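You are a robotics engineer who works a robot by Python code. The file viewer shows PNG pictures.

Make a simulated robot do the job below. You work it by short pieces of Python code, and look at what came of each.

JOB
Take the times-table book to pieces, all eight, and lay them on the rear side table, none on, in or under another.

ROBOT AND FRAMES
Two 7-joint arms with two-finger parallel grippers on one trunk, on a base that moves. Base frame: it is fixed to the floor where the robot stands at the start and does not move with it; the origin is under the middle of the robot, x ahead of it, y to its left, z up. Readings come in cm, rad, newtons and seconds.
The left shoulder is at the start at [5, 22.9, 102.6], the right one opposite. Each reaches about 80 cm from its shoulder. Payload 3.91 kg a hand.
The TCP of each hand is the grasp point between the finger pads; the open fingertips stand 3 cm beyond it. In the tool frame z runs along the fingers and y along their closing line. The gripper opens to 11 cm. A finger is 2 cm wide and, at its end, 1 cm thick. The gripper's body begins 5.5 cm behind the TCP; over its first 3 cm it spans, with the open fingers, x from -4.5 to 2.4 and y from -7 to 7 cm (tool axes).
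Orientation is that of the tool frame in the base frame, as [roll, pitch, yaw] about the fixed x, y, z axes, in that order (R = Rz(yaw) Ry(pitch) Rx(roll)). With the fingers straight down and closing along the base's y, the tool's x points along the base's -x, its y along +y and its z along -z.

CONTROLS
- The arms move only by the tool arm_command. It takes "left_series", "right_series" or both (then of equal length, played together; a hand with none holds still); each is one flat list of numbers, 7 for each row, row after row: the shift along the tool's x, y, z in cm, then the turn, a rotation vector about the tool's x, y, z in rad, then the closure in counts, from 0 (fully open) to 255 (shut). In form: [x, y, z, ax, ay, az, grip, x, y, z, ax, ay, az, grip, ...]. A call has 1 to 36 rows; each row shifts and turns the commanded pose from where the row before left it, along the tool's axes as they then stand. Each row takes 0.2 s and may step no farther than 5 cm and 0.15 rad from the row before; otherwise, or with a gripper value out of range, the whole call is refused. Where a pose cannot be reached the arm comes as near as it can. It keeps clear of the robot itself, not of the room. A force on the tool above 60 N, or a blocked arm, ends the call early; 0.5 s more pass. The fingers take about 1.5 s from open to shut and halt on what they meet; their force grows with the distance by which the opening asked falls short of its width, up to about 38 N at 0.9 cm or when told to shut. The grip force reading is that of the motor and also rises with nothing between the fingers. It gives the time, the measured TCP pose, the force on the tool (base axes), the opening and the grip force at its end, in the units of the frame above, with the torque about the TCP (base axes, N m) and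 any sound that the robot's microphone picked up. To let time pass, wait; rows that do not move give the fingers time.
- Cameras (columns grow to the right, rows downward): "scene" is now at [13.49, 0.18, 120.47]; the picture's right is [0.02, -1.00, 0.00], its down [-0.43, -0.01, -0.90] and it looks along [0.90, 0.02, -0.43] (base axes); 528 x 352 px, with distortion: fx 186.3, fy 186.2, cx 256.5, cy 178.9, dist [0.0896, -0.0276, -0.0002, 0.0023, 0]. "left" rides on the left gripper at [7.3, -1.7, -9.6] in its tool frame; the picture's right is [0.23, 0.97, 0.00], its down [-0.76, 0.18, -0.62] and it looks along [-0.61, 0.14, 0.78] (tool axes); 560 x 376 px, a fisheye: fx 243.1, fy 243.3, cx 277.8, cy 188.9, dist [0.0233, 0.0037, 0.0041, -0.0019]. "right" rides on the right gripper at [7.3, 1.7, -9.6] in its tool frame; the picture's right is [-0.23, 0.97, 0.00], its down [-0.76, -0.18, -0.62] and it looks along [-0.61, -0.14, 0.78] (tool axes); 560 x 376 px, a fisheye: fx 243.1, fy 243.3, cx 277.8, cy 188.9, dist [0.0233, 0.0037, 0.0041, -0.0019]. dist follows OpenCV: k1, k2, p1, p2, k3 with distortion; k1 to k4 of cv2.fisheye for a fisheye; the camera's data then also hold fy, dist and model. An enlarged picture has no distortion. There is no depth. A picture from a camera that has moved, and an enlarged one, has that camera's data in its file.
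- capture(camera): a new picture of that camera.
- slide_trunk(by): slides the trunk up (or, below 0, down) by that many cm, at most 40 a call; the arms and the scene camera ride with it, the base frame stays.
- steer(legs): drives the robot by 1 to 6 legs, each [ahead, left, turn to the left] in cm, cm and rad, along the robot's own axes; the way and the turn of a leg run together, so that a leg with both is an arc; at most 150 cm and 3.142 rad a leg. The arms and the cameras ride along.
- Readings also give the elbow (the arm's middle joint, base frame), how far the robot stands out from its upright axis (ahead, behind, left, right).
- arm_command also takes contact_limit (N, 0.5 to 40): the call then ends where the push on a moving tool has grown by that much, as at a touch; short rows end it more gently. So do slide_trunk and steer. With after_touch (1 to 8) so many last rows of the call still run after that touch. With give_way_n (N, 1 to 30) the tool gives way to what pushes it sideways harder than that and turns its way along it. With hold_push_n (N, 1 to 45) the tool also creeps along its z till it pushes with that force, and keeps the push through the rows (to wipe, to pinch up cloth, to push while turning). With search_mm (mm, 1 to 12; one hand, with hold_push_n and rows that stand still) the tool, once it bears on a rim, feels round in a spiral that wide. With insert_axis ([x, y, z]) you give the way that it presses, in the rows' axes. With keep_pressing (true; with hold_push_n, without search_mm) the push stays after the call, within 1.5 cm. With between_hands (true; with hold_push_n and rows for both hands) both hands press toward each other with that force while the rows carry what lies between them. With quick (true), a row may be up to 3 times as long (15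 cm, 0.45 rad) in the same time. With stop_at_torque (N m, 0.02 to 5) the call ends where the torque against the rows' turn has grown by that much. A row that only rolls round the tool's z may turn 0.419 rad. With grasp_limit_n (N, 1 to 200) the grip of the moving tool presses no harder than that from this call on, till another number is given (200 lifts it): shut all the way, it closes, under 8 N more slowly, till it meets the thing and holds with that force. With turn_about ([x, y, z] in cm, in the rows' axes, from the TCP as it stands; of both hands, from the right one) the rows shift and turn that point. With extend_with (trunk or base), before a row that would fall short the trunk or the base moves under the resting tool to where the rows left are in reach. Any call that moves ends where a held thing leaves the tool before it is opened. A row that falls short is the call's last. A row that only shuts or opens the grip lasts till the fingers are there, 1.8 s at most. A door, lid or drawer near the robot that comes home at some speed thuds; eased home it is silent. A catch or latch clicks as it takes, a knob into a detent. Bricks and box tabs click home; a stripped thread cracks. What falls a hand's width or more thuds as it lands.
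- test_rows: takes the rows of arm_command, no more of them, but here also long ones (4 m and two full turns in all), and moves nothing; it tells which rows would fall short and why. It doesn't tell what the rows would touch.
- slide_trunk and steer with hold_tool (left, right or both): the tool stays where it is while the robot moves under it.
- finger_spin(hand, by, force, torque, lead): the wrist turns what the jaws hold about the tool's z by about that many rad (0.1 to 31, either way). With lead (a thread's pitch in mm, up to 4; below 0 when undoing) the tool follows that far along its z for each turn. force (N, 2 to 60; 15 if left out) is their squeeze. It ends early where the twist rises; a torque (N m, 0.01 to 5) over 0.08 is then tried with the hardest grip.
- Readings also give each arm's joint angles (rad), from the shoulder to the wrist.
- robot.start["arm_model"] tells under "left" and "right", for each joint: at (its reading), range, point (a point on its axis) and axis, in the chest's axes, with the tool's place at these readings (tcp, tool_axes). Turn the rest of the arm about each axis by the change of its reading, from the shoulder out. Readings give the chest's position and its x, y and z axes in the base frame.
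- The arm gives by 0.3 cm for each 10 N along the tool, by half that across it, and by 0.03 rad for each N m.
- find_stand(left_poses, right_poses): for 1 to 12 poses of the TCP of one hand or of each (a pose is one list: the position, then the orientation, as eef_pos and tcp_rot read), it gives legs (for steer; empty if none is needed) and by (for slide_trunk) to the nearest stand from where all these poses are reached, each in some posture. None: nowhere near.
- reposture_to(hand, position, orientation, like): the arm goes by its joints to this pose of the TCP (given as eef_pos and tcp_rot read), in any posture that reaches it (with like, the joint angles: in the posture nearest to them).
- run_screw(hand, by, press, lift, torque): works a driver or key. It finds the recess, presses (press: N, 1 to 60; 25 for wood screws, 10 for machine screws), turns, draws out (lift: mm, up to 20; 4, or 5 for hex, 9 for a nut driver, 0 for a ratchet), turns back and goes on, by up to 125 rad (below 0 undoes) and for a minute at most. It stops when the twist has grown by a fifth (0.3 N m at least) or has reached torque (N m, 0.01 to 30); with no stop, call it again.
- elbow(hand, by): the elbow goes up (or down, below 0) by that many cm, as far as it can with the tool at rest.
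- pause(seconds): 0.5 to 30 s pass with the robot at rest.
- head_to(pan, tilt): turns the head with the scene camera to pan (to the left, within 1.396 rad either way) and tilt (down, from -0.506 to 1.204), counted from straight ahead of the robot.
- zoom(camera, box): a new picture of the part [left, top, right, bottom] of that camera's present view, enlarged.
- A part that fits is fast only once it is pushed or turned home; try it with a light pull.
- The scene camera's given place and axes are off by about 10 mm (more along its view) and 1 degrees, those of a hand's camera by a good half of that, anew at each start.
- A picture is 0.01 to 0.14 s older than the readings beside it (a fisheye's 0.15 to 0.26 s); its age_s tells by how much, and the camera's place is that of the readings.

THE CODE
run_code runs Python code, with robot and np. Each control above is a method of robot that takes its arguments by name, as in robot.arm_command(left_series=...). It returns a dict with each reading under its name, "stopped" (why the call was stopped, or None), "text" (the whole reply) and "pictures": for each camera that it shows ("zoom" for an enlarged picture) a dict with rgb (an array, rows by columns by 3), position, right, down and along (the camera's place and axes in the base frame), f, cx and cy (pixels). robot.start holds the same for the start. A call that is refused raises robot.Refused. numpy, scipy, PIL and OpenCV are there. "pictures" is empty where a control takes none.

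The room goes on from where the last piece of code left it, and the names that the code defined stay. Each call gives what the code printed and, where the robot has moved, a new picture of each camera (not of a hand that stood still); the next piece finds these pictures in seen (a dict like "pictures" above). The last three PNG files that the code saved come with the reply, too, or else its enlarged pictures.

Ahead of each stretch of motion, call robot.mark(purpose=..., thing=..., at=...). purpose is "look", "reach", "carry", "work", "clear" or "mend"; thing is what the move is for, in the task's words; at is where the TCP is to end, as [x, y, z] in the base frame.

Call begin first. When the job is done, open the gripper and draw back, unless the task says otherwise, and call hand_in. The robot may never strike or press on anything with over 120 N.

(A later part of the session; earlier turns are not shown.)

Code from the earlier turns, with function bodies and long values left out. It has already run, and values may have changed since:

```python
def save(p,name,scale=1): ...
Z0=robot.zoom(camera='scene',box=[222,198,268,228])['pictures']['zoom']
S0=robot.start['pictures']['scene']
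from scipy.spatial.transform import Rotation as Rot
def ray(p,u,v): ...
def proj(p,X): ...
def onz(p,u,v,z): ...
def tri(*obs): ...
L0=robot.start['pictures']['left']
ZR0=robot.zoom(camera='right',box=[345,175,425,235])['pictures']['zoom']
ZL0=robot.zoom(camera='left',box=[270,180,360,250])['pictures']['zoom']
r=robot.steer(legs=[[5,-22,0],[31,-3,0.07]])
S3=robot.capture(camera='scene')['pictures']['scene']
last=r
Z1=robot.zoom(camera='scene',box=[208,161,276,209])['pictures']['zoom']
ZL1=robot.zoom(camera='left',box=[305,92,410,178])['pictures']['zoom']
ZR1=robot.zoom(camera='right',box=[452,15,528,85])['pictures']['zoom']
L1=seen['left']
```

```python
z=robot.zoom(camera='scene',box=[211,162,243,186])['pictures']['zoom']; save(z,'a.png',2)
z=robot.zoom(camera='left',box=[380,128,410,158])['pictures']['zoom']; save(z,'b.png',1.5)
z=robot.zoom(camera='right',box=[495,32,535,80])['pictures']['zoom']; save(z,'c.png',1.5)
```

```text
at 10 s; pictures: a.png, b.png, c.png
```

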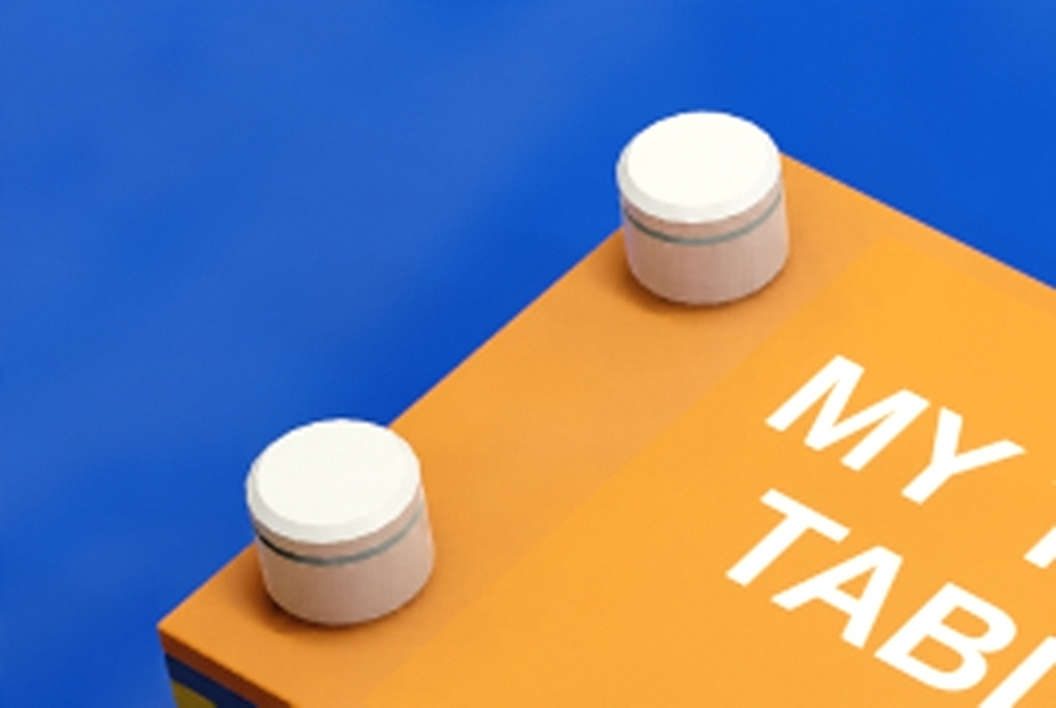

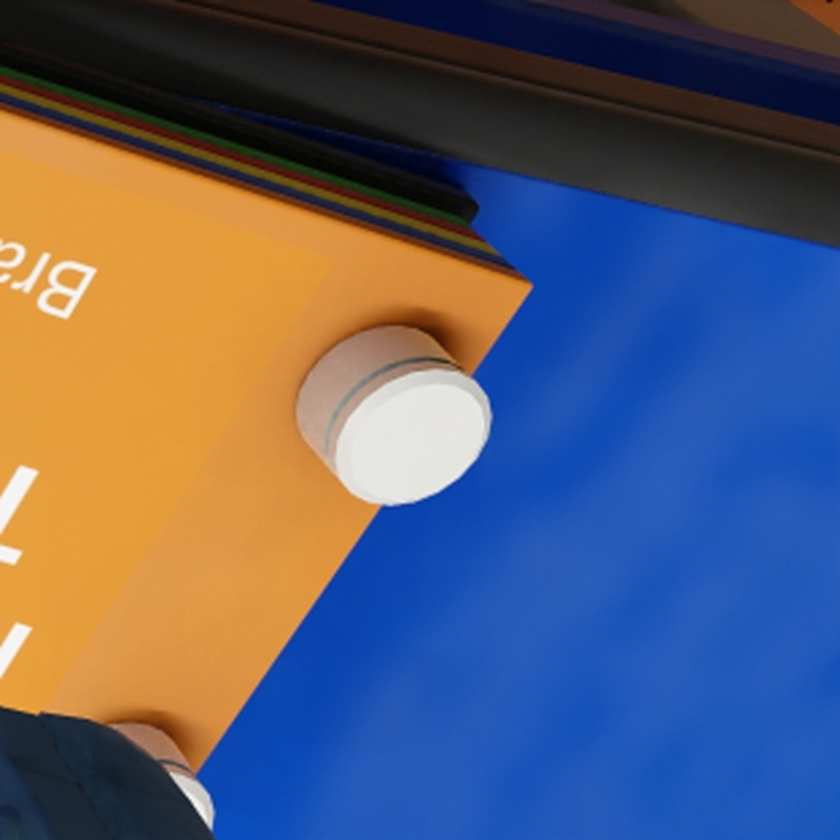

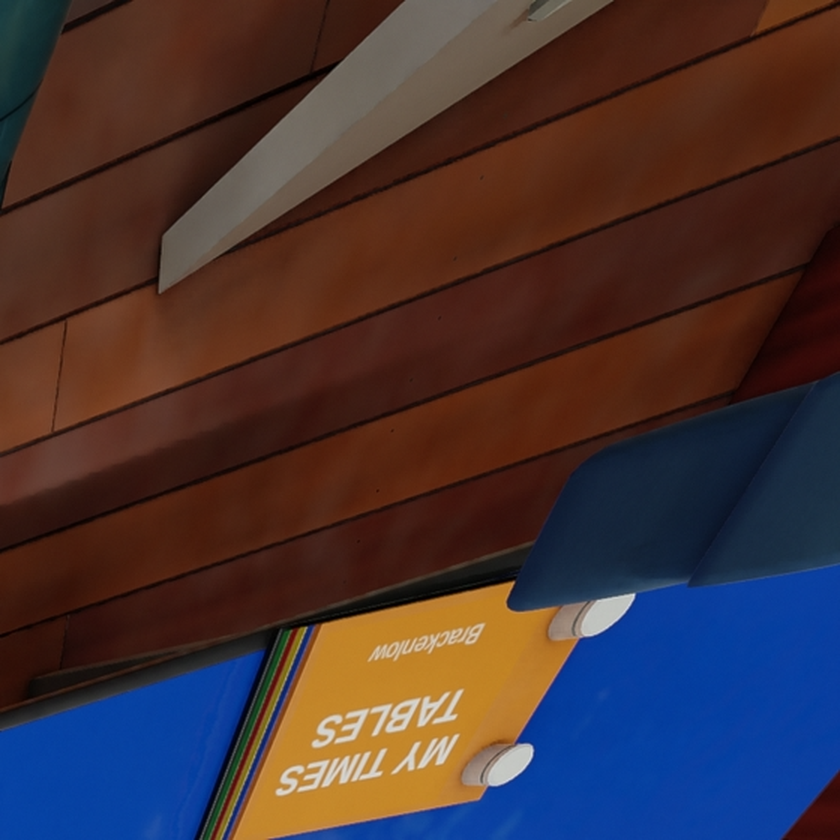

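```python
from scipy.optimize import least_squares
OBS=[] # (cam, pic, viewid, name, u, v)
def add(cam,p,vid,sc,**k):
    for n,(u,v) in k.items(): OBS.append((cam,p,vid,n,(u+0.5)/sc-0.5,(v+0.5)/sc-0.5))
add('scene',Z0,'s0',2,NL=(123,463),NR=(887,474),FR=(887,167),C1=(197,334),C2=(242,146))
add('scene',Z1,'s1',2,NL=(120,328),NR=(626,631),FR=(894,321),C1=(208,253),C2=(391,95))
add('left',ZL1,'l1',2,NL=(972,567),NR=(297,347),FR=(84,818),C1=(894,673))
add('right',ZR1,'r1',2,NR=(476,775),FR=(368,1050),FL=(674,992),C2=(712,949))
add('right',ZR0,'r0',2,NR=(231,487))
def corr(p,e,w=np.zeros(6)):
    q=dict(p);A=np.stack([p['right'],p['down'],p['along']],1)
    A2=Rot.from_rotvec(w[3:]).as_matrix()@A@Rot.from_rotvec(e[3:]).as_matrix()
    q['position']=np.array(p['position'])+A@e[:3]+w[:3];q['right'],q['down'],q['along']=A2.T;return q
for p in (ZL1,L1): print({k:v for k,v in p.items() if k!='rgb'})
for n in ('NL','NR','FR','C1','C2'): print(n,tri(*[(o[1],o[4],o[5]) for o in OBS if o[3]==n]))
FA=robot.zoom(camera='left',box=[140,105,210,175])['pictures']['zoom']; save(FA,'a.png',2)
FB=robot.zoom(camera='left',box=[340,150,410,220])['pictures']['zoom']; save(FB,'b.png',2)
FS=robot.zoom(camera='scene',box=[232,85,367,180])['pictures']['zoom']; save(FS,'c.png',2)
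```

```text
{'position': array([ 60.74, -12.67, 111.34]), 'right': array([-0.28,  0.96, -0.  ]), 'down': array([0.75, 0.22, 0.62]), 'along': array([ 0.6 ,  0.17, -0.78]), 'f': 1072.3, 'cx': -120.6, 'cy': 553.2, 'age_s': 0.194}
{'position': array([ 60.74, -12.67, 111.34]), 'right': array([-0.28,  0.96, -0.  ]), 'down': array([0.75, 0.22, 0.62]), 'along': array([ 0.6 ,  0.17, -0.78]), 'f': 243.1, 'cx': 277.8, 'cy': 188.9, 'fy': 243.3, 'dist': array([ 0.02,  0.  ,  0.  , -0.  ]), 'model': 'fisheye', 'age_s': 0.194}
NL (array([69.59, 11.79, 77.4 ]), [0.41, 0.47, 0.54])
NR (array([69.15, -1.1 , 77.2 ]), [1.04, 0.65, 0.47, 0.93, 0.67])
FR (array([78.16, -0.89, 77.31]), [0.78, 0.54, 0.56, 0.95])
C1 (array([71.24, 10.74, 78.75]), [0.42, 0.46, 0.53])
C2 (array([76.28, 10.54, 78.7 ]), [0.81, 0.33, 1.08])
at 10 s; pictures: a.png, b.png, c.png
```

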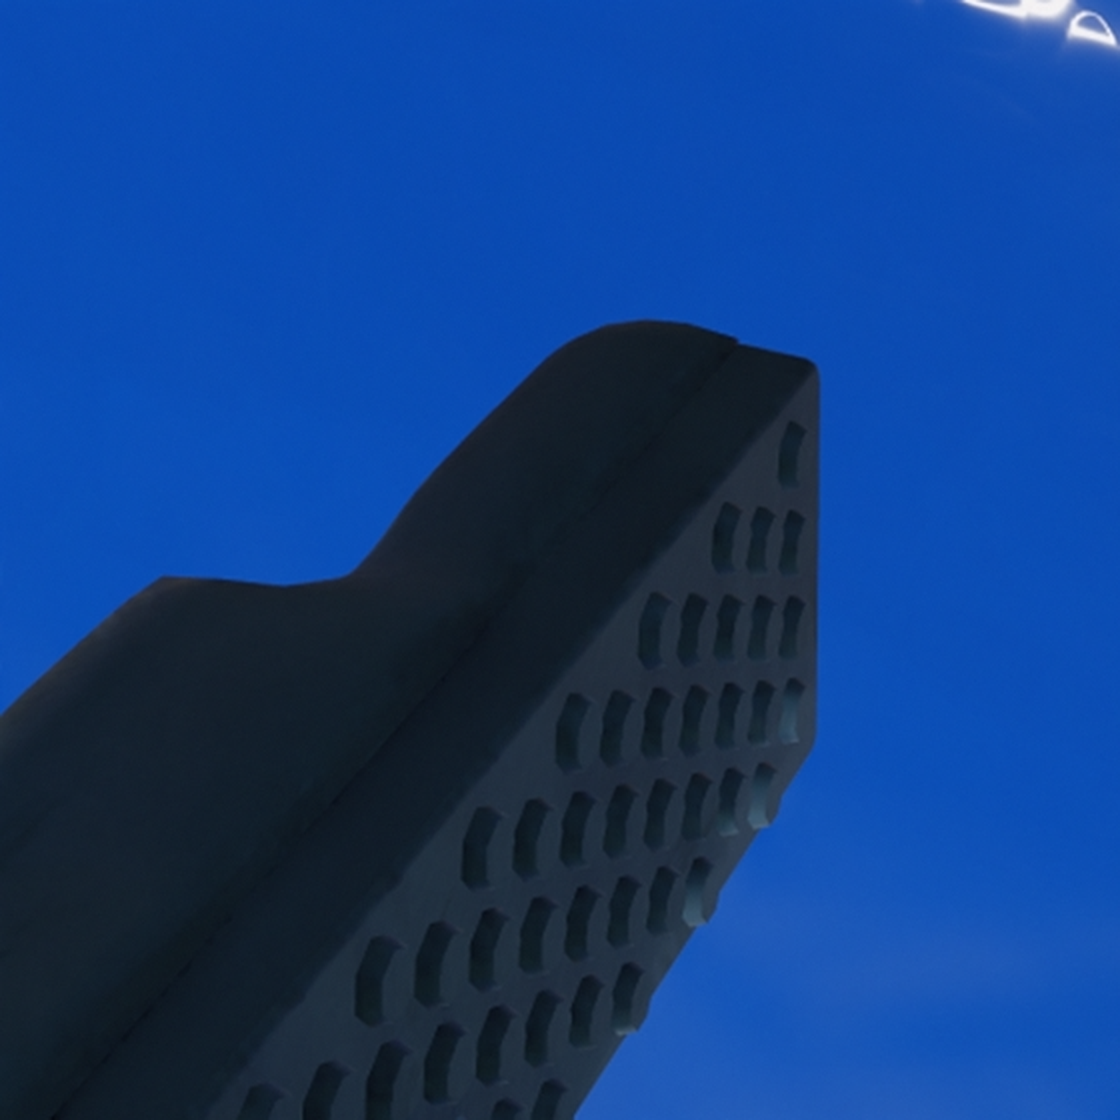

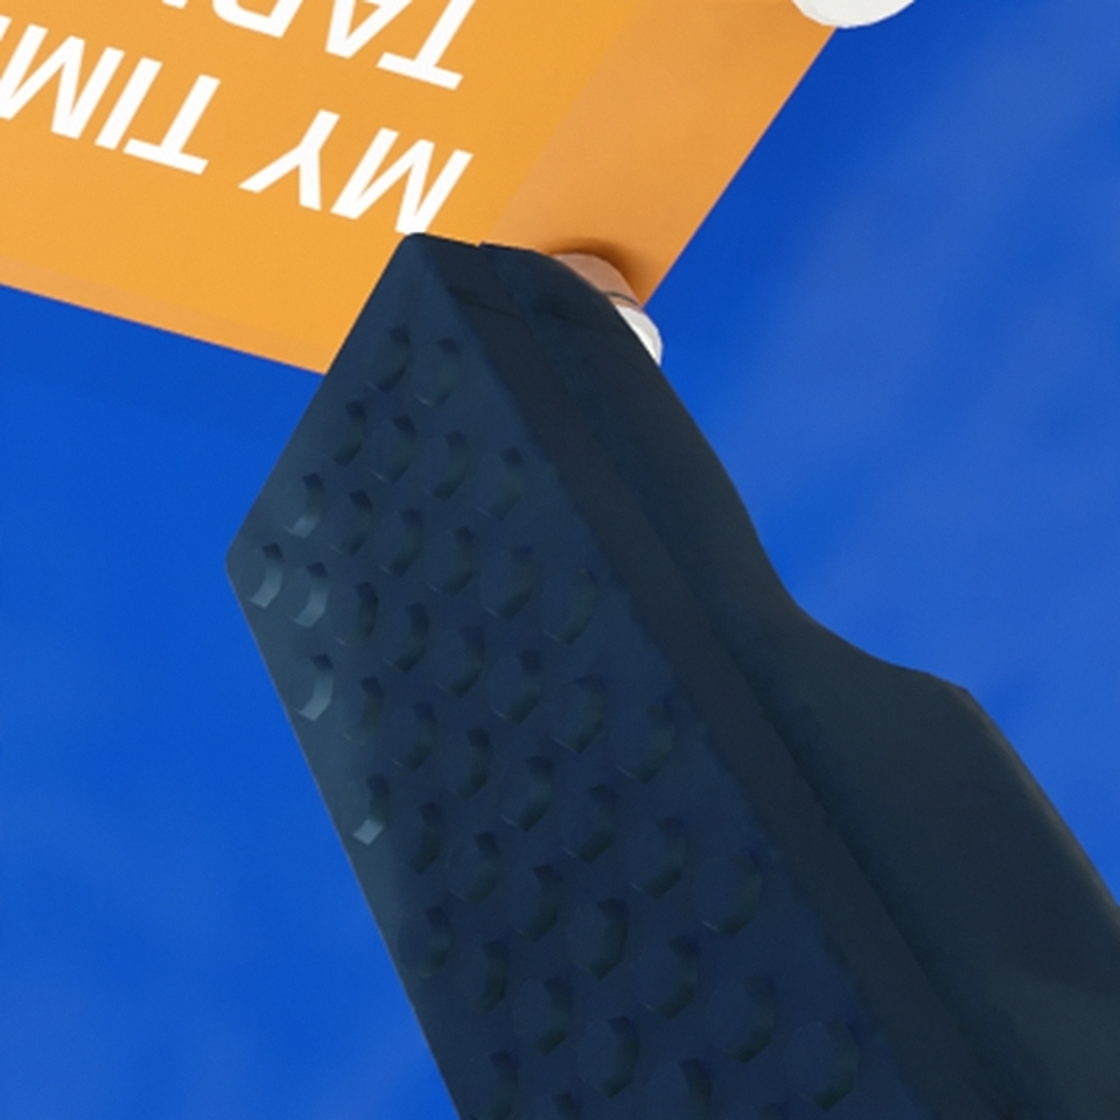

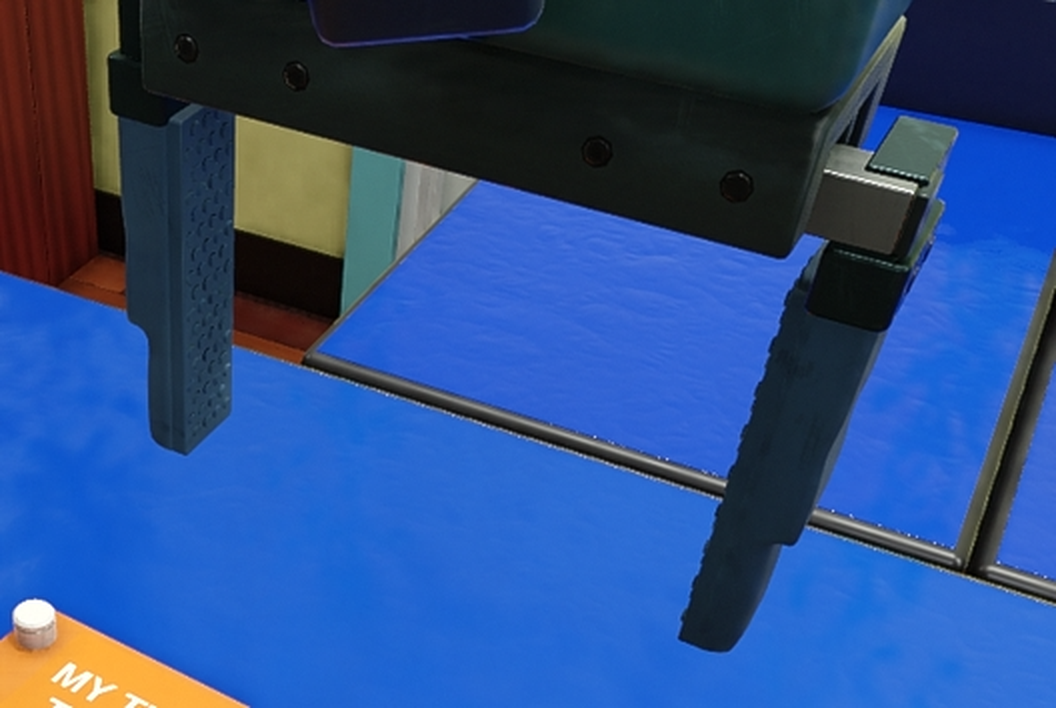

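```python
def pose(r,h): return np.array(r[h+'_eef_pos'],float),Rot.from_euler('xyz',r[h+'_tcp_rot']).as_matrix()
FOBS=[] # cam,pic,vid,(P,R,width),sx,sy,u,v
def addf(cam,p,vid,sc,r,h,pts):
    P,R=pose(r,h)
    for (sx,sy),(u,v) in pts.items(): FOBS.append((cam,p,vid,(P,R,r[h+'_grip_width']),sx,sy,(u+0.5)/sc-0.5,(v+0.5)/sc-0.5,h))
addf('left',FA,'l1',2,last,'left',{(1,-1):(820,366),(-1,-1):(815,747)})
addf('left',FB,'l1',2,last,'left',{(1,1):(408,230),(-1,1):(223,565)})
addf('scene',FS,'s1',2,last,'left',{(1,1):(187,456),(-1,1):(231,414),(1,-1):(679,638)})
names=['bx','by','yaw','zt','W','L','cy','cs','ch','hw','tz','g','t']
x0=np.array([74,5.3,0,77.3,9,12.8,5.2,2.6,1.4,1,3,0.03,0.4]); sg=np.array([9,9,1,9,9,9,9,9,9,0.1,0.08,0.05,1])
def bookpt(b,n):
    W,L=b['W']/2,b['L']/2
    k=0
    if '_' in n: n,k=n.split('_');k=int(k)
    l={'NL':(-W,L,0),'NR':(-W,-L,0),'FR':(W,-L,0),'FL':(W,L,0),'C1':(-b['cs'],b['cy'],b['ch']),'C2':(b['cs'],b['cy'],b['ch'])}[n]
    return Rot.from_rotvec([0,0,b['yaw']]).apply(l)+[b['bx'],b['by'],b['zt']-k*b['t']]
def bundle(extra=None,verbose=True):
    vids=sorted({o[2] for o in OBS}|{o[2] for o in FOBS});cams=['scene','left','right']
    nb=len(names)
    def unpack(x):
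        b=dict(zip(names,x[:nb]));E={c:x[nb+6*i:nb+6*i+6] for i,c in enumerate(cams)}
        Wv={v:x[nb+18+6*i:nb+24+6*i] for i,v in enumerate(vids)};return b,E,Wv
    def res(x):
        b,E,Wv=unpack(x);out=[]
        for c,p,v,n,u,w in OBS: out+=list((proj(corr(p,E[c],Wv[v]),bookpt(b,n))[0]-[u,w])/0.8)
        for c,p,v,(P,R,wd),sx,sy,u,w,h in FOBS:
            X=P+R@[sx*b['hw'],sy*(wd/2+b['g']),b['tz']]
            q=corr(p,E[c]) if c==h else corr(p,E[c],Wv[v])
            out+=list((proj(q,X)[0]-[u,w])/(p['f']*0.002))
        out+=list((x[:nb]-x0)/sg)
        for c in cams:
            s=1 if c=='scene' else .55
            out+=list(E[c][:3]/(0.7*s))+list(E[c][3:]/(0.012*s))
        for v in vids:
            s=4 if v.endswith('0') and len(v)==2 else 1
            out+=list(Wv[v][:3]/(0.1*np.array([s,s,1])))+list(Wv[v][3:]/(0.003*np.array([1,1,s/2+.5])))
        if extra: out+=extra(b)
        return np.array(out)
    s=least_squares(res,np.r_[x0,np.zeros(18+6*len(vids))])
    sd=np.sqrt(np.diag(np.linalg.inv(s.jac.T@s.jac)))
    b,E,Wv=unpack(s.x)
    if verbose:
        print('cost',s.cost,len(s.fun));print({n:(round(b[n],3),round(sd[i],3)) for i,n in enumerate(names)})
        for c in cams: print(c,E[c][:3],np.degrees(E[c][3:]))
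        for v in vids: print(v,Wv[v][:3],np.degrees(Wv[v][3:]))
        print('C1',bookpt(b,'C1'),'C2',bookpt(b,'C2'));print(np.round(s.fun[:2*len(OBS)+2*len(FOBS)],1))
    return b,E,Wv
add('scene',Z0,'s0',2,NR_5=(887,572),NL_5=(130,560))
add('scene',Z1,'s1',2,NR_5=(626,682),NL_5=(133,386),FR_5=(891,379))
B,E,Wv=bundle()
```

```text
cost 43.4758200154241 123
{'bx': (np.float64(73.751), np.float64(0.198)), 'by': (np.float64(4.6), np.float64(0.167)), 'yaw': (np.float64(-0.004), np.float64(0.003)), 'zt': (np.float64(77.137), np.float64(0.277)), 'W': (np.float64(8.959), np.float64(0.074)), 'L': (np.float64(12.431), np.float64(0.093)), 'cy': (np.float64(5.174), np.float64(0.044)), 'cs': (np.float64(2.788), np.float64(0.028)), 'ch': (np.float64(1.344), np.float64(0.029)), 'hw': (np.float64(0.957), np.float64(0.017)), 'tz': (np.float64(3.02), np.float64(0.077)), 'g': (np.float64(0.016), np.float64(0.04)), 't': (np.float64(0.373), np.float64(0.006))}
scene [ 0.95 -0.34 -0.45] [-0.84  0.16 -0.18]
left [-0.03  0.2  -0.01] [ 0.58 -0.08 -0.69]
right [-0.05  0.44  0.13] [0.09 0.05 0.32]
l1 [-0.06 -0.02 -0.02] [-0.07  0.14 -0.06]
r0 [-0.11  0.13 -0.  ] [0.01 0.02 0.12]
r1 [ 0.03 -0.02  0.02] [ 0.04 -0.01 -0.06]
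s0 [ 0.08  0.09 -0.05] [-0.05 -0.07 -0.06]
s1 [ 0.02 -0.01  0.06] [-0.04  0.12 -0.01]
C1 [70.98  9.79 78.48] C2 [76.56  9.76 78.48]
[-0.2  1.4  0.4  2.3  0.2 -0.9  0.   1.3  0.3  0.1 -0.8  0.1 -0.6 -4.4
  0.6  0.3 -0.5 -0.4 -0.1 -1.3  0.9 -0.5  0.9 -0.2 -0.5  0.3 -1.3  0.2
  1.   0.8 -1.9 -0.2 -0.5 -0.3  1.  -0.1  0.  -0.  -0.7 -1.9 -0.  -2.2
  1.1  1.   0.4  2.4 -0.1  2.6 -0.4  0.5  0.3  0.4 -0.  -0.2  0.2 -0.6
  0.  -0.3  0.4 -1.  -0.2  1.2]
at 10 s; pictures: none, as the robot has not moved
```

```python
from scipy.spatial.transform import Slerp
from scipy.interpolate import CubicSpline
def cnt(w): return float(np.clip(255*(1-w/11),0,255))
def rows_from(P0,R0,Ps,Rs,gs):
    out=[]
    for P,R,g in zip(Ps,Rs,gs):
        out+=list(R0.T@(P-P0))+list(Rot.from_matrix(R0.T@R).as_rotvec())+[float(g)];P0,R0=P,R
    return [float(x) for x in out]
def ease(n):
    t=np.arange(1,n+1)/n; return 0.35*t+0.65*(3*t**2-2*t**3)
def bez(C,s):
    C=[np.array(c,float) for c in C]
    while len(C)>1: C=[a*(1-s)+b*s for a,b in zip(C[:-1],C[1:])]
    return C[0]
def seg(P0,R0,P1,R1,n,g0,g1,via=()):
    tt=np.linspace(0,1,200);pts=np.array([bez([P0,*via,P1],t) for t in tt])
    L=np.r_[0,np.cumsum(np.linalg.norm(np.diff(pts,axis=0),axis=1)+1e-9)];s=ease(n)
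    Ps=np.stack([np.interp(s*L[-1],L,pts[:,i]) for i in range(3)],1)
    Rs=Slerp([0,1],Rot.from_matrix([R0,R1]))(np.clip(s,0,1)).as_matrix()
    return list(Ps),list(Rs),list(g0+(g1-g0)*np.minimum(1,np.arange(1,n+1)/(0.7*n)))
def show(r,hs=('left','right')):
    print('t',r['time'],'stopped:',r['stopped'])
    for h in hs: print(h,r[h+'_eef_pos'],r[h+'_tcp_rot'],'F',r[h+'_wrist_force'],'T',r[h+'_wrist_torque'],'w',r[h+'_grip_width'],'gf',r[h+'_gripper_force'],'elbow',r[h+'_elbow'],'q',r[h+'_joint angles'])
    known=('time','left_','right_','trunk','robot x','stands','chest','head')
    for l in r['text'].split('\n'):
        if not l.startswith(known): print('  >>',l)
RL=np.array([[0,1,0],[1,0,0],[0,0,-1.]]).T
th=np.radians(55)
RR=np.array([[0,np.cos(th),np.sin(th)],[1,0,0],[0,np.sin(th),-np.cos(th)]]).T
print(np.linalg.det(RL),np.linalg.det(RR))
PL,RL0=pose(last,'left');PR,RR0=pose(last,'right')
hoverL=np.array([71.0,9.8,85.0])
pressR=np.array([73.75,5.3,77.14])-RR@[-0.96,0,3]
hoverR=pressR+[0,-1.0,2.0]
ls=rows_from(PL,RL0,*seg(PL,RL0,hoverL,RL,19,0,cnt(4.5),via=[hoverL+[0,0,12]]))
rs=rows_from(PR,RR0,*seg(PR,RR0,hoverR,RR,19,0,cnt(3.5),via=[hoverR+[0,-14,6]]))
t=robot.test_rows(left_series=ls,right_series=rs);print(t['text'],hoverR)
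```

```text
1.0 1.0
every row is in reach [73.75  2.39 81.65]
at 10 s; pictures: scene
```

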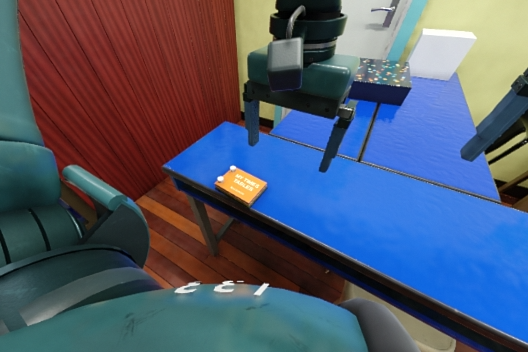

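```python
robot.mark(purpose='reach',thing='near cap of the times-table book',at=hoverL.tolist())
last=robot.arm_command(left_series=ls,right_series=rs);show(last)
def zoom_at(cam,X,half,name=None,sc=2,base=None):
    p=base or robot.capture(camera=cam)['pictures'][cam]
    u,v=proj(corr(p,E[cam]),X)[0];H,W=p['rgb'].shape[:2]
    hx,hy=(half*1.5,half) if cam=='scene' else (half,half)
    z=robot.zoom(camera=cam,box=[float(max(0,u-hx)),float(max(0,v-hy)),float(min(W,u+hx)),float(min(H,v+hy))])['pictures']['zoom']
    if name: save(z,name,sc)
    return z
ZL2=zoom_at('left',[72.5,6,78],85,'a.png');ZR2=zoom_at('right',[73.7,6,78],95,'b.png');Z2=zoom_at('scene',[73,6,80],28,'c.png');r2=last
```

```text
t 14.4 stopped: None
left [70.83, 9.69, 84.85] [-3.138, 0.005, 1.565] F [0.1, -0.5, -0.2] T [0.02, 0.01, -0.01] w 4.62 gf 0.1 elbow [47.62, 28.34, 107.52] q [2.128, 1.258, -2.161, 2.105, 1.689, -1.44, -0.841]
right [73.89, 2.44, 81.86] [3.14, -0.961, 1.571] F [0.0, -0.3, 0.7] T [-0.01, 0.0, 0.03] w 3.66 gf 0.0 elbow [72.33, -42.51, 99.06] q [1.461, -0.024, -1.768, 1.482, -1.688, 0.408, 0.026]
  >> left joints allow a turn about the tool's z of: [2.094, -3.84]
  >> right joints allow a turn about the tool's z of: [3.491, -2.967]
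at 14 s; pictures: scene, right, left, a.png, b.png, c.png
```

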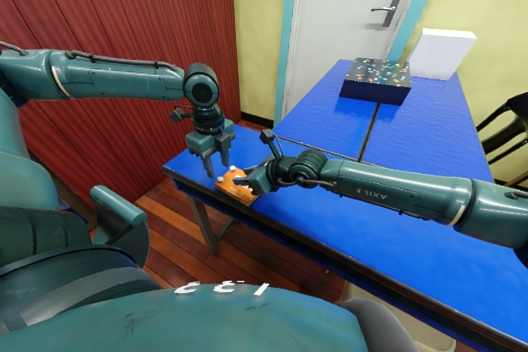

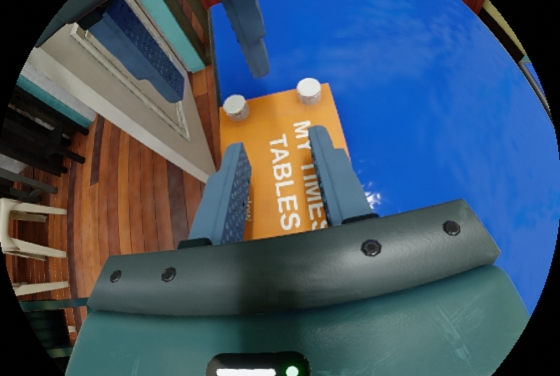

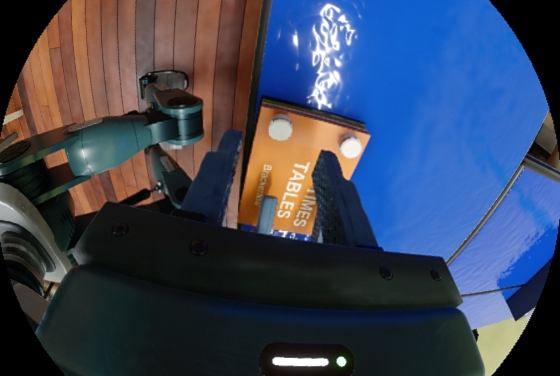

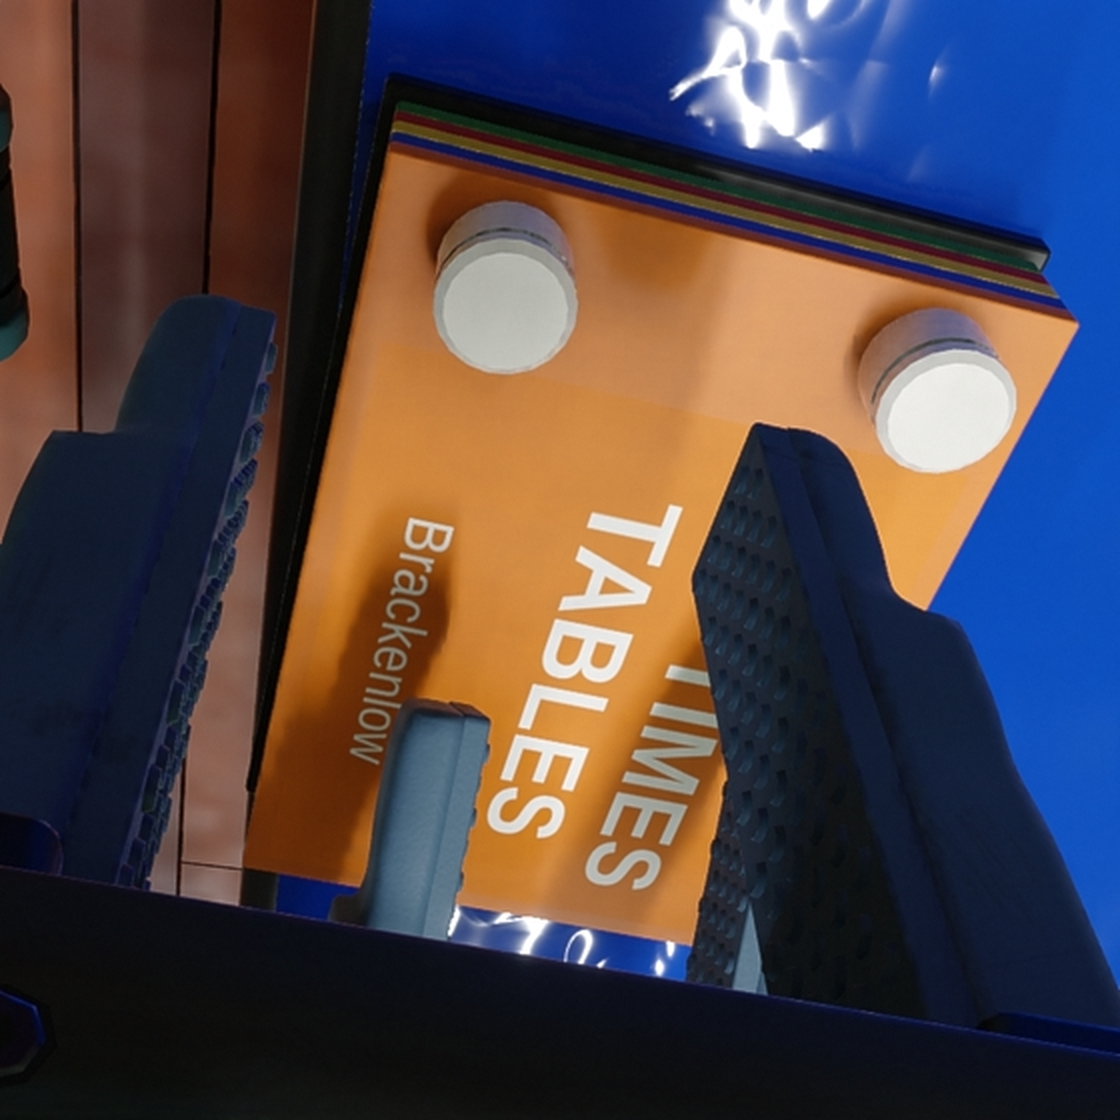

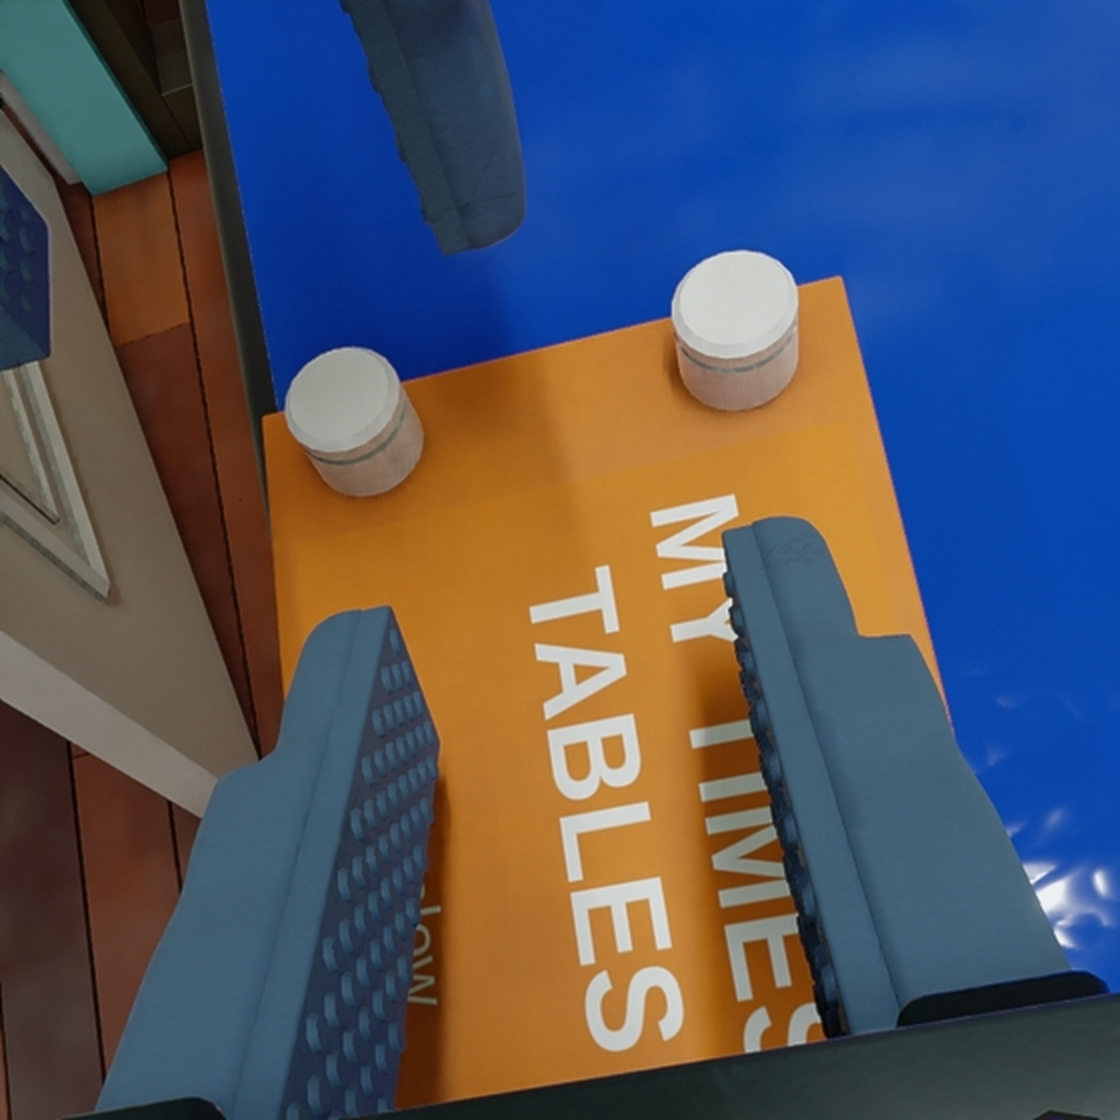

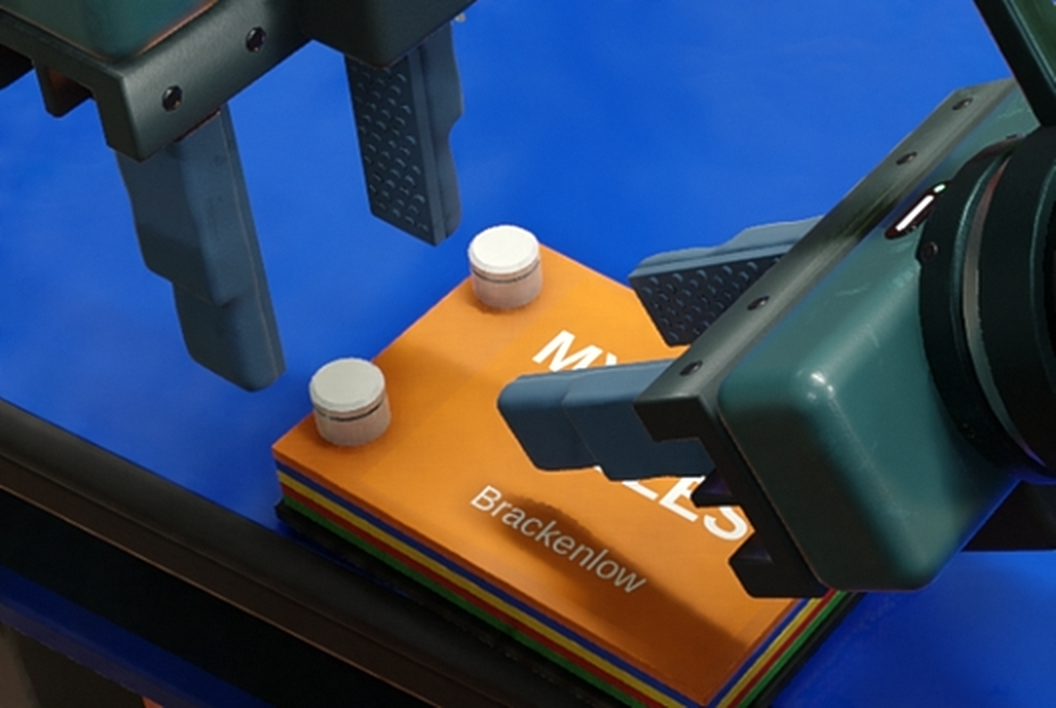

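```python
OBS[:]=[o for o in OBS if not(o[2]=='s1' and o[3]=='NR')]
add('scene',Z1,'s1',2,NR=(626,623))
add('left',ZL2,'l2',2,NL=(388,149),FL=(1080,325),NR=(248,869),C1=(505,310),C2=(946,413),NL_5=(397,101),FL_5=(1040,273))
add('right',ZR2,'r2',2,NL=(262,417),FL=(841,276),C1=(341,395),C2=(735,300))
add('scene',Z2,'s1',2,NL=(272,446),C1=(348,384),C2=(503,247))
addf('left',ZL2,'l2',2,r2,'left',{(1,-1):(276,313),(1,1):(755,422),(-1,1):(691,580)})
addf('left',ZL2,'l2',2,r2,'right',{(1,-1):(489,717)})
addf('right',ZR2,'r2',2,r2,'right',{(1,-1):(391,605),(-1,-1):(441,742),(1,1):(722,531)})
addf('right',ZR2,'r2',2,r2,'left',{(-1,1):(443,256)})
addf('scene',Z2,'s1',2,r2,'left',{(-1,1):(435,246),(1,1):(371,213)})
addf('scene',Z2,'s1',2,r2,'right',{(1,1):(628,279),(-1,1):(667,346)})
B,E,Wv=bundle()
Rr=seen['right'] if 'right' in seen else robot.capture(camera='right')['pictures']['right']
print('door bottom before',onz(corr(ZR1,E['right']),275/2,364/2,1),onz(corr(ZR1,E['right']),279/2,293/2,1))
ZD=robot.zoom(camera='right',box=[150,110,250,210])['pictures']['zoom'];save(ZD,'a.png',1.5)
save(robot.capture(camera='scene')['pictures']['scene'],'b.png',2)
```

```text
cost 101.13390484654104 187
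{'bx': (np.float64(73.743), np.float64(0.026)), 'by': (np.float64(4.554), np.float64(0.032)), 'yaw': (np.float64(-0.005), np.float64(0.002)), 'zt': (np.float64(77.618), np.float64(0.072)), 'W': (np.float64(8.966), np.float64(0.029)), 'L': (np.float64(12.418), np.float64(0.031)), 'cy': (np.float64(5.185), np.float64(0.016)), 'cs': (np.float64(2.79), np.float64(0.013)), 'ch': (np.float64(1.312), np.float64(0.018)), 'hw': (np.float64(0.971), np.float64(0.011)), 'tz': (np.float64(2.847), np.float64(0.052)), 'g': (np.float64(0.096), np.float64(0.014)), 't': (np.float64(0.372), np.float64(0.004))}
scene [ 0.79 -0.18 -0.9 ] [-0.43  0.34 -0.2 ]
left [-0.08  0.5  -0.32] [ 0.98 -0.05 -0.68]
right [-0.34  0.15 -0.01] [-0.03  0.37  0.64]
l1 [0.   0.   0.04] [-0.01 -0.05 -0.06]
l2 [ 0.12 -0.17  0.11] [0.05 0.16 0.13]
r0 [0.26 0.17 0.02] [ 0.03 -0.07  0.07]
r1 [0.08 0.03 0.05] [ 0.1  -0.06 -0.23]
r2 [-0.11 -0.08 -0.15] [-0.08 -0.13  0.11]
s0 [ 0.37  0.04 -0.03] [-0.04  0.    0.01]
s1 [-0.01 -0.03  0.05] [-0.    0.03 -0.02]
C1 [70.98  9.75 78.93] C2 [76.56  9.73 78.93]
[-0.1  0.6  0.7  1.8  0.3 -0.3 -0.4  1.5 -0.   1.  -0.2 -0.4  0.5 -0.1
 -0.  -0.5  0.1 -0.3  0.8 -0.3  1.  -0.4 -0.6  1.  -1.3 -0.   1.8  0.7
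 -1.6  0.5 -0.9 -0.4  0.6 -0.2  0.   0.1 -0.4 -2.  -0.1 -2.6  1.3 -0.6
  0.6  2.2 -0.3  2.5 -0.2 -1.5 -0.1  1.7  0.6  0.  -2.7 -1.7 -0.4 -0.2
  0.5  1.2  0.7  1.6 -0.4 -3.8  0.7  0.1  0.3 -0.3  0.3  0.1 -0.7 -0.6
 -0.5  0.2 -0.9 -1.2  0.4 -0.   1.1 -2.1  1.5 -1.7  1.5 -2.2  1.6 -2.2
 -0.2 -0.   0.1 -0.6  0.   1.  -2.7  2.5 -1.8  2.7 -1.2  2.2  2.1  1.3
 -0.5 -0.1 -0.3  0.2  0.7 -0.7 -0.8  1.2 -0.7  0.2 -0.9  0.1 -0.7 -1.4
 -0.1 -0.9]
door bottom before [38.17 32.49  1.  ] [34.44 31.43  1.  ]
at 14 s; pictures: a.png, b.png
```

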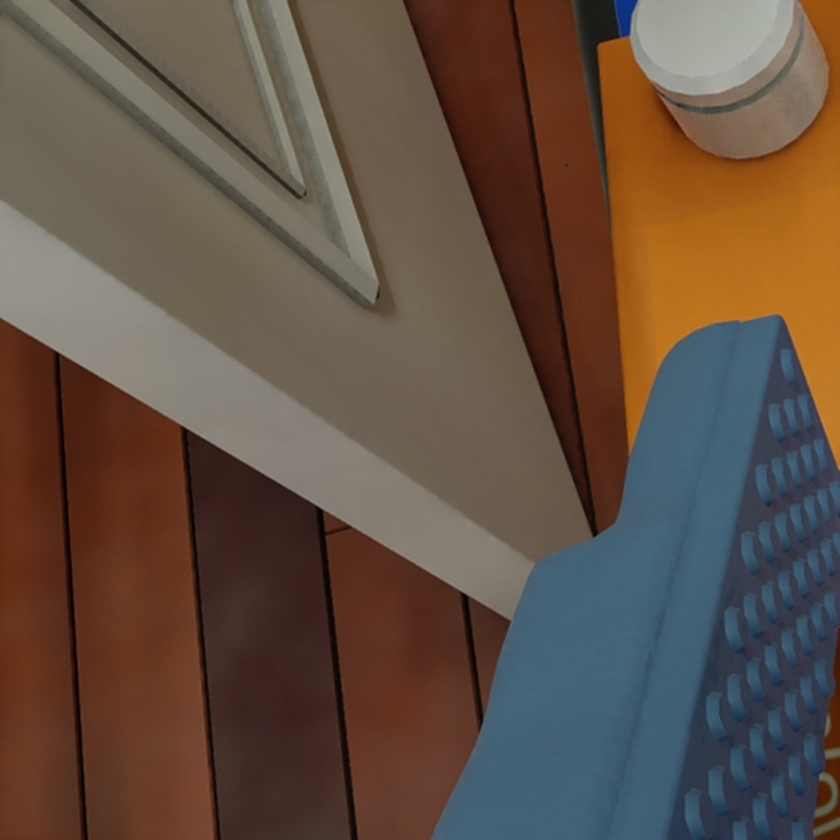

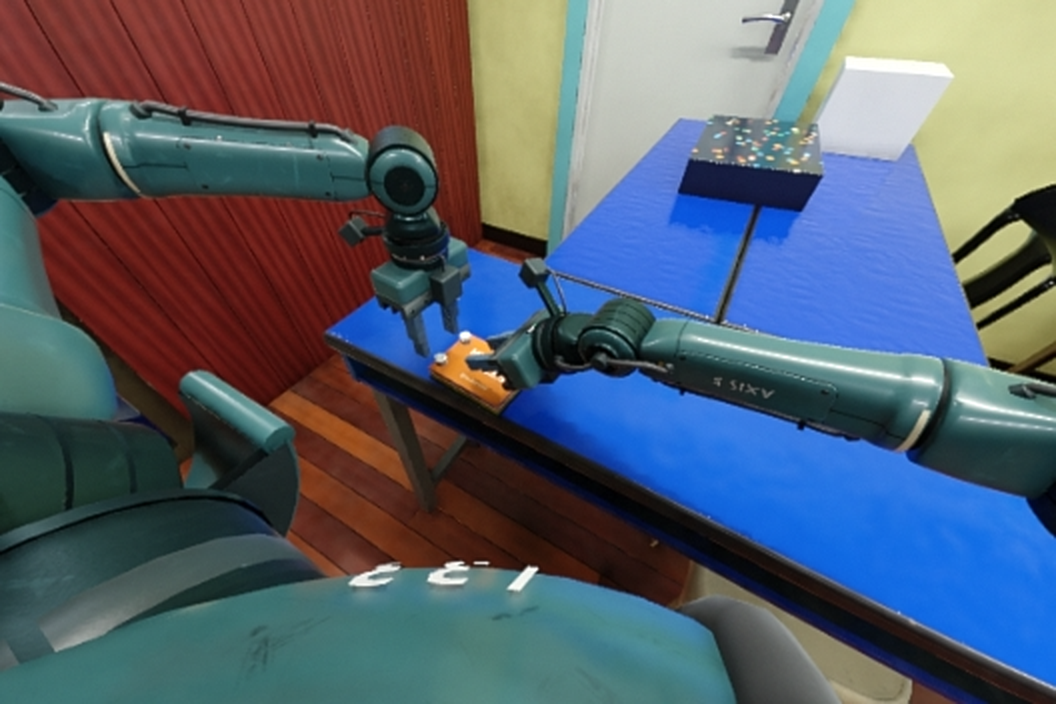

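```python
q=corr(ZD,E['right']);print('door edge now',onz(q,593/1.5,535/1.5,1),onz(q,405/1.5,2/1.5,1))
q=corr(ZR1,E['right']);print('door edge before',onz(q,275/2,364/2,1),onz(q,840/2,1/2,1))
robot.mark(purpose='reach',thing='near cap of the times-table book',at=[71.0,9.75,80.7])
last=robot.elbow(hand='left',by=11);show(last)
PR,RRm=pose(last,'right')
tgt=np.array([73.75,5.3,77.3])-RR@[-0.96,0,2.9]
robot.mark(purpose='work',thing='times-table book (hold it down)',at=tgt.tolist())
Ps=[PR+(tgt+[0,0,0.9]-PR)*s for s in (0.33,0.66,1)]+[tgt+[0,0,0.9-0.15*i] for i in range(1,11)]
last=robot.arm_command(right_series=rows_from(PR,RRm,Ps,[RR]*len(Ps),[cnt(3.5)]*len(Ps)),contact_limit=12);show(last)
```

```text
door edge now [36.59 39.76  1.  ] [26.04 81.08  1.  ]
door edge before [38.17 32.49  1.  ] [28.79 69.59  1.  ]
t 15.5 stopped: None
left [70.86, 9.7, 84.89] [-3.14, 0.005, 1.565] F [-0.3, -0.1, -0.2] T [0.02, 0.01, 0.01] w 4.62 gf 0.0 elbow [47.83, 27.3, 111.21] q [2.396, 1.171, -2.487, 2.105, 1.765, -1.312, -0.862]
right [73.89, 2.41, 81.86] [3.138, -0.96, 1.572] F [0.1, 0.6, 0.3] T [-0.01, -0.02, -0.02] w 3.66 gf 0.1 elbow [72.33, -42.51, 99.06] q [1.461, -0.023, -1.766, 1.482, -1.688, 0.41, 0.026]
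  >> left hand out of reach, approached as far as the arm can: row 1
t 18.6 stopped: stopped in row 13 (right hand): the force on the tool changed by as much as was asked; the commanded pose now lies on the row's line, as far along as the tool got
left [70.83, 9.69, 84.89] [-3.14, 0.005, 1.565] F [0.2, 0.6, -1.5] T [-0.02, 0.01, -0.01] w 4.62 gf 0.0 elbow [47.53, 27.57, 111.1] q [2.395, 1.171, -2.485, 2.105, 1.765, -1.314, -0.862]
right [73.67, 3.62, 80.01] [-3.14, -0.969, 1.569] F [-0.1, -0.2, 3.4] T [0.04, 0.02, -0.01] w 3.66 gf 0.1 elbow [71.85, -41.5, 97.63] q [1.417, -0.061, -1.78, 1.428, -1.705, 0.384, 0.01]
  >> right joints allow a turn about the tool's z of: [3.491, -2.967]
  >> stopped in row 13 (right hand): the force on the tool changed by as much as was asked; the commanded pose now lies on the row's line, as far along as the tool got
at 19 s; pictures: scene, right
```

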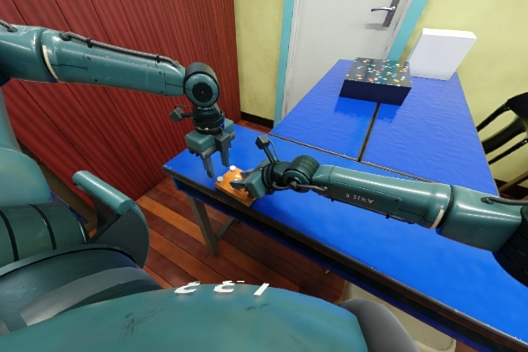

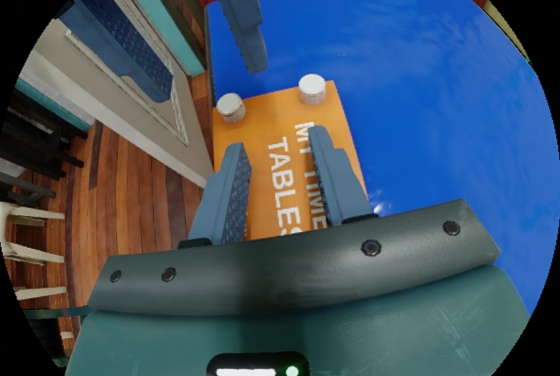

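```python
def drow(R,d,g,rot=(0,0,0)): return [float(x) for x in list(R.T@np.array(d,float))+list(rot)+[g]]
last=robot.arm_command(right_series=drow(RR,[0,0,-0.14],cnt(3.5))*3+drow(RR,[0,0,0],cnt(3.5))*2);show(last,['right'])
robot.mark(purpose='reach',thing='near cap of the times-table book',at=[71.0,9.75,80.7])
PL,RLm=pose(last,'left')
c1=np.array([70.98,9.75,0])
zs=[84.4,83.9,83.4,82.9,82.4,81.9,81.5,81.2,81.0,80.85]
Ps=[c1+[0,0,z] for z in zs]
last=robot.arm_command(left_series=rows_from(PL,RLm,Ps,[RL]*len(Ps),np.linspace(cnt(4.4),cnt(3.0),len(Ps))),contact_limit=4);show(last)
ZL3=zoom_at('left',[71,9.75,78.3],45,'a.png',1.5);ZR3=zoom_at('right',[71,9.75,78.3],45,'b.png',1.5);Z3=zoom_at('scene',[72,6,82],32,'c.png');r3=last
```

```text
t 19.7 stopped: None
right [73.62, 3.5, 80.0] [-3.14, -0.969, 1.569] F [0.2, 0.8, 8.5] T [0.16, 0.02, -0.02] w 3.66 gf 0.0 elbow [71.85, -41.5, 97.63] q [1.417, -0.059, -1.78, 1.429, -1.71, 0.384, 0.016]
  >> right joints allow a turn about the tool's z of: [3.491, -2.967]
t 22.1 stopped: None
left [71.02, 9.98, 80.9] [-3.139, 0.001, 1.575] F [0.5, 0.2, -0.3] T [-0.04, 0.01, 0.0] w 3.01 gf 0.2 elbow [48.34, 28.32, 106.38] q [2.028, 1.248, -2.185, 2.093, 1.609, -1.347, -0.824]
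right [73.61, 3.5, 80.0] [-3.14, -0.969, 1.569] F [0.1, 0.6, 8.3] T [0.17, -0.03, -0.02] w 3.66 gf 0.0 elbow [71.85, -41.5, 97.63] q [1.419, -0.059, -1.78, 1.431, -1.71, 0.384, 0.017]
  >> left joints allow a turn about the tool's z of: [2.094, -3.84]
at 22 s; pictures: scene, left, a.png, b.png, c.png
```

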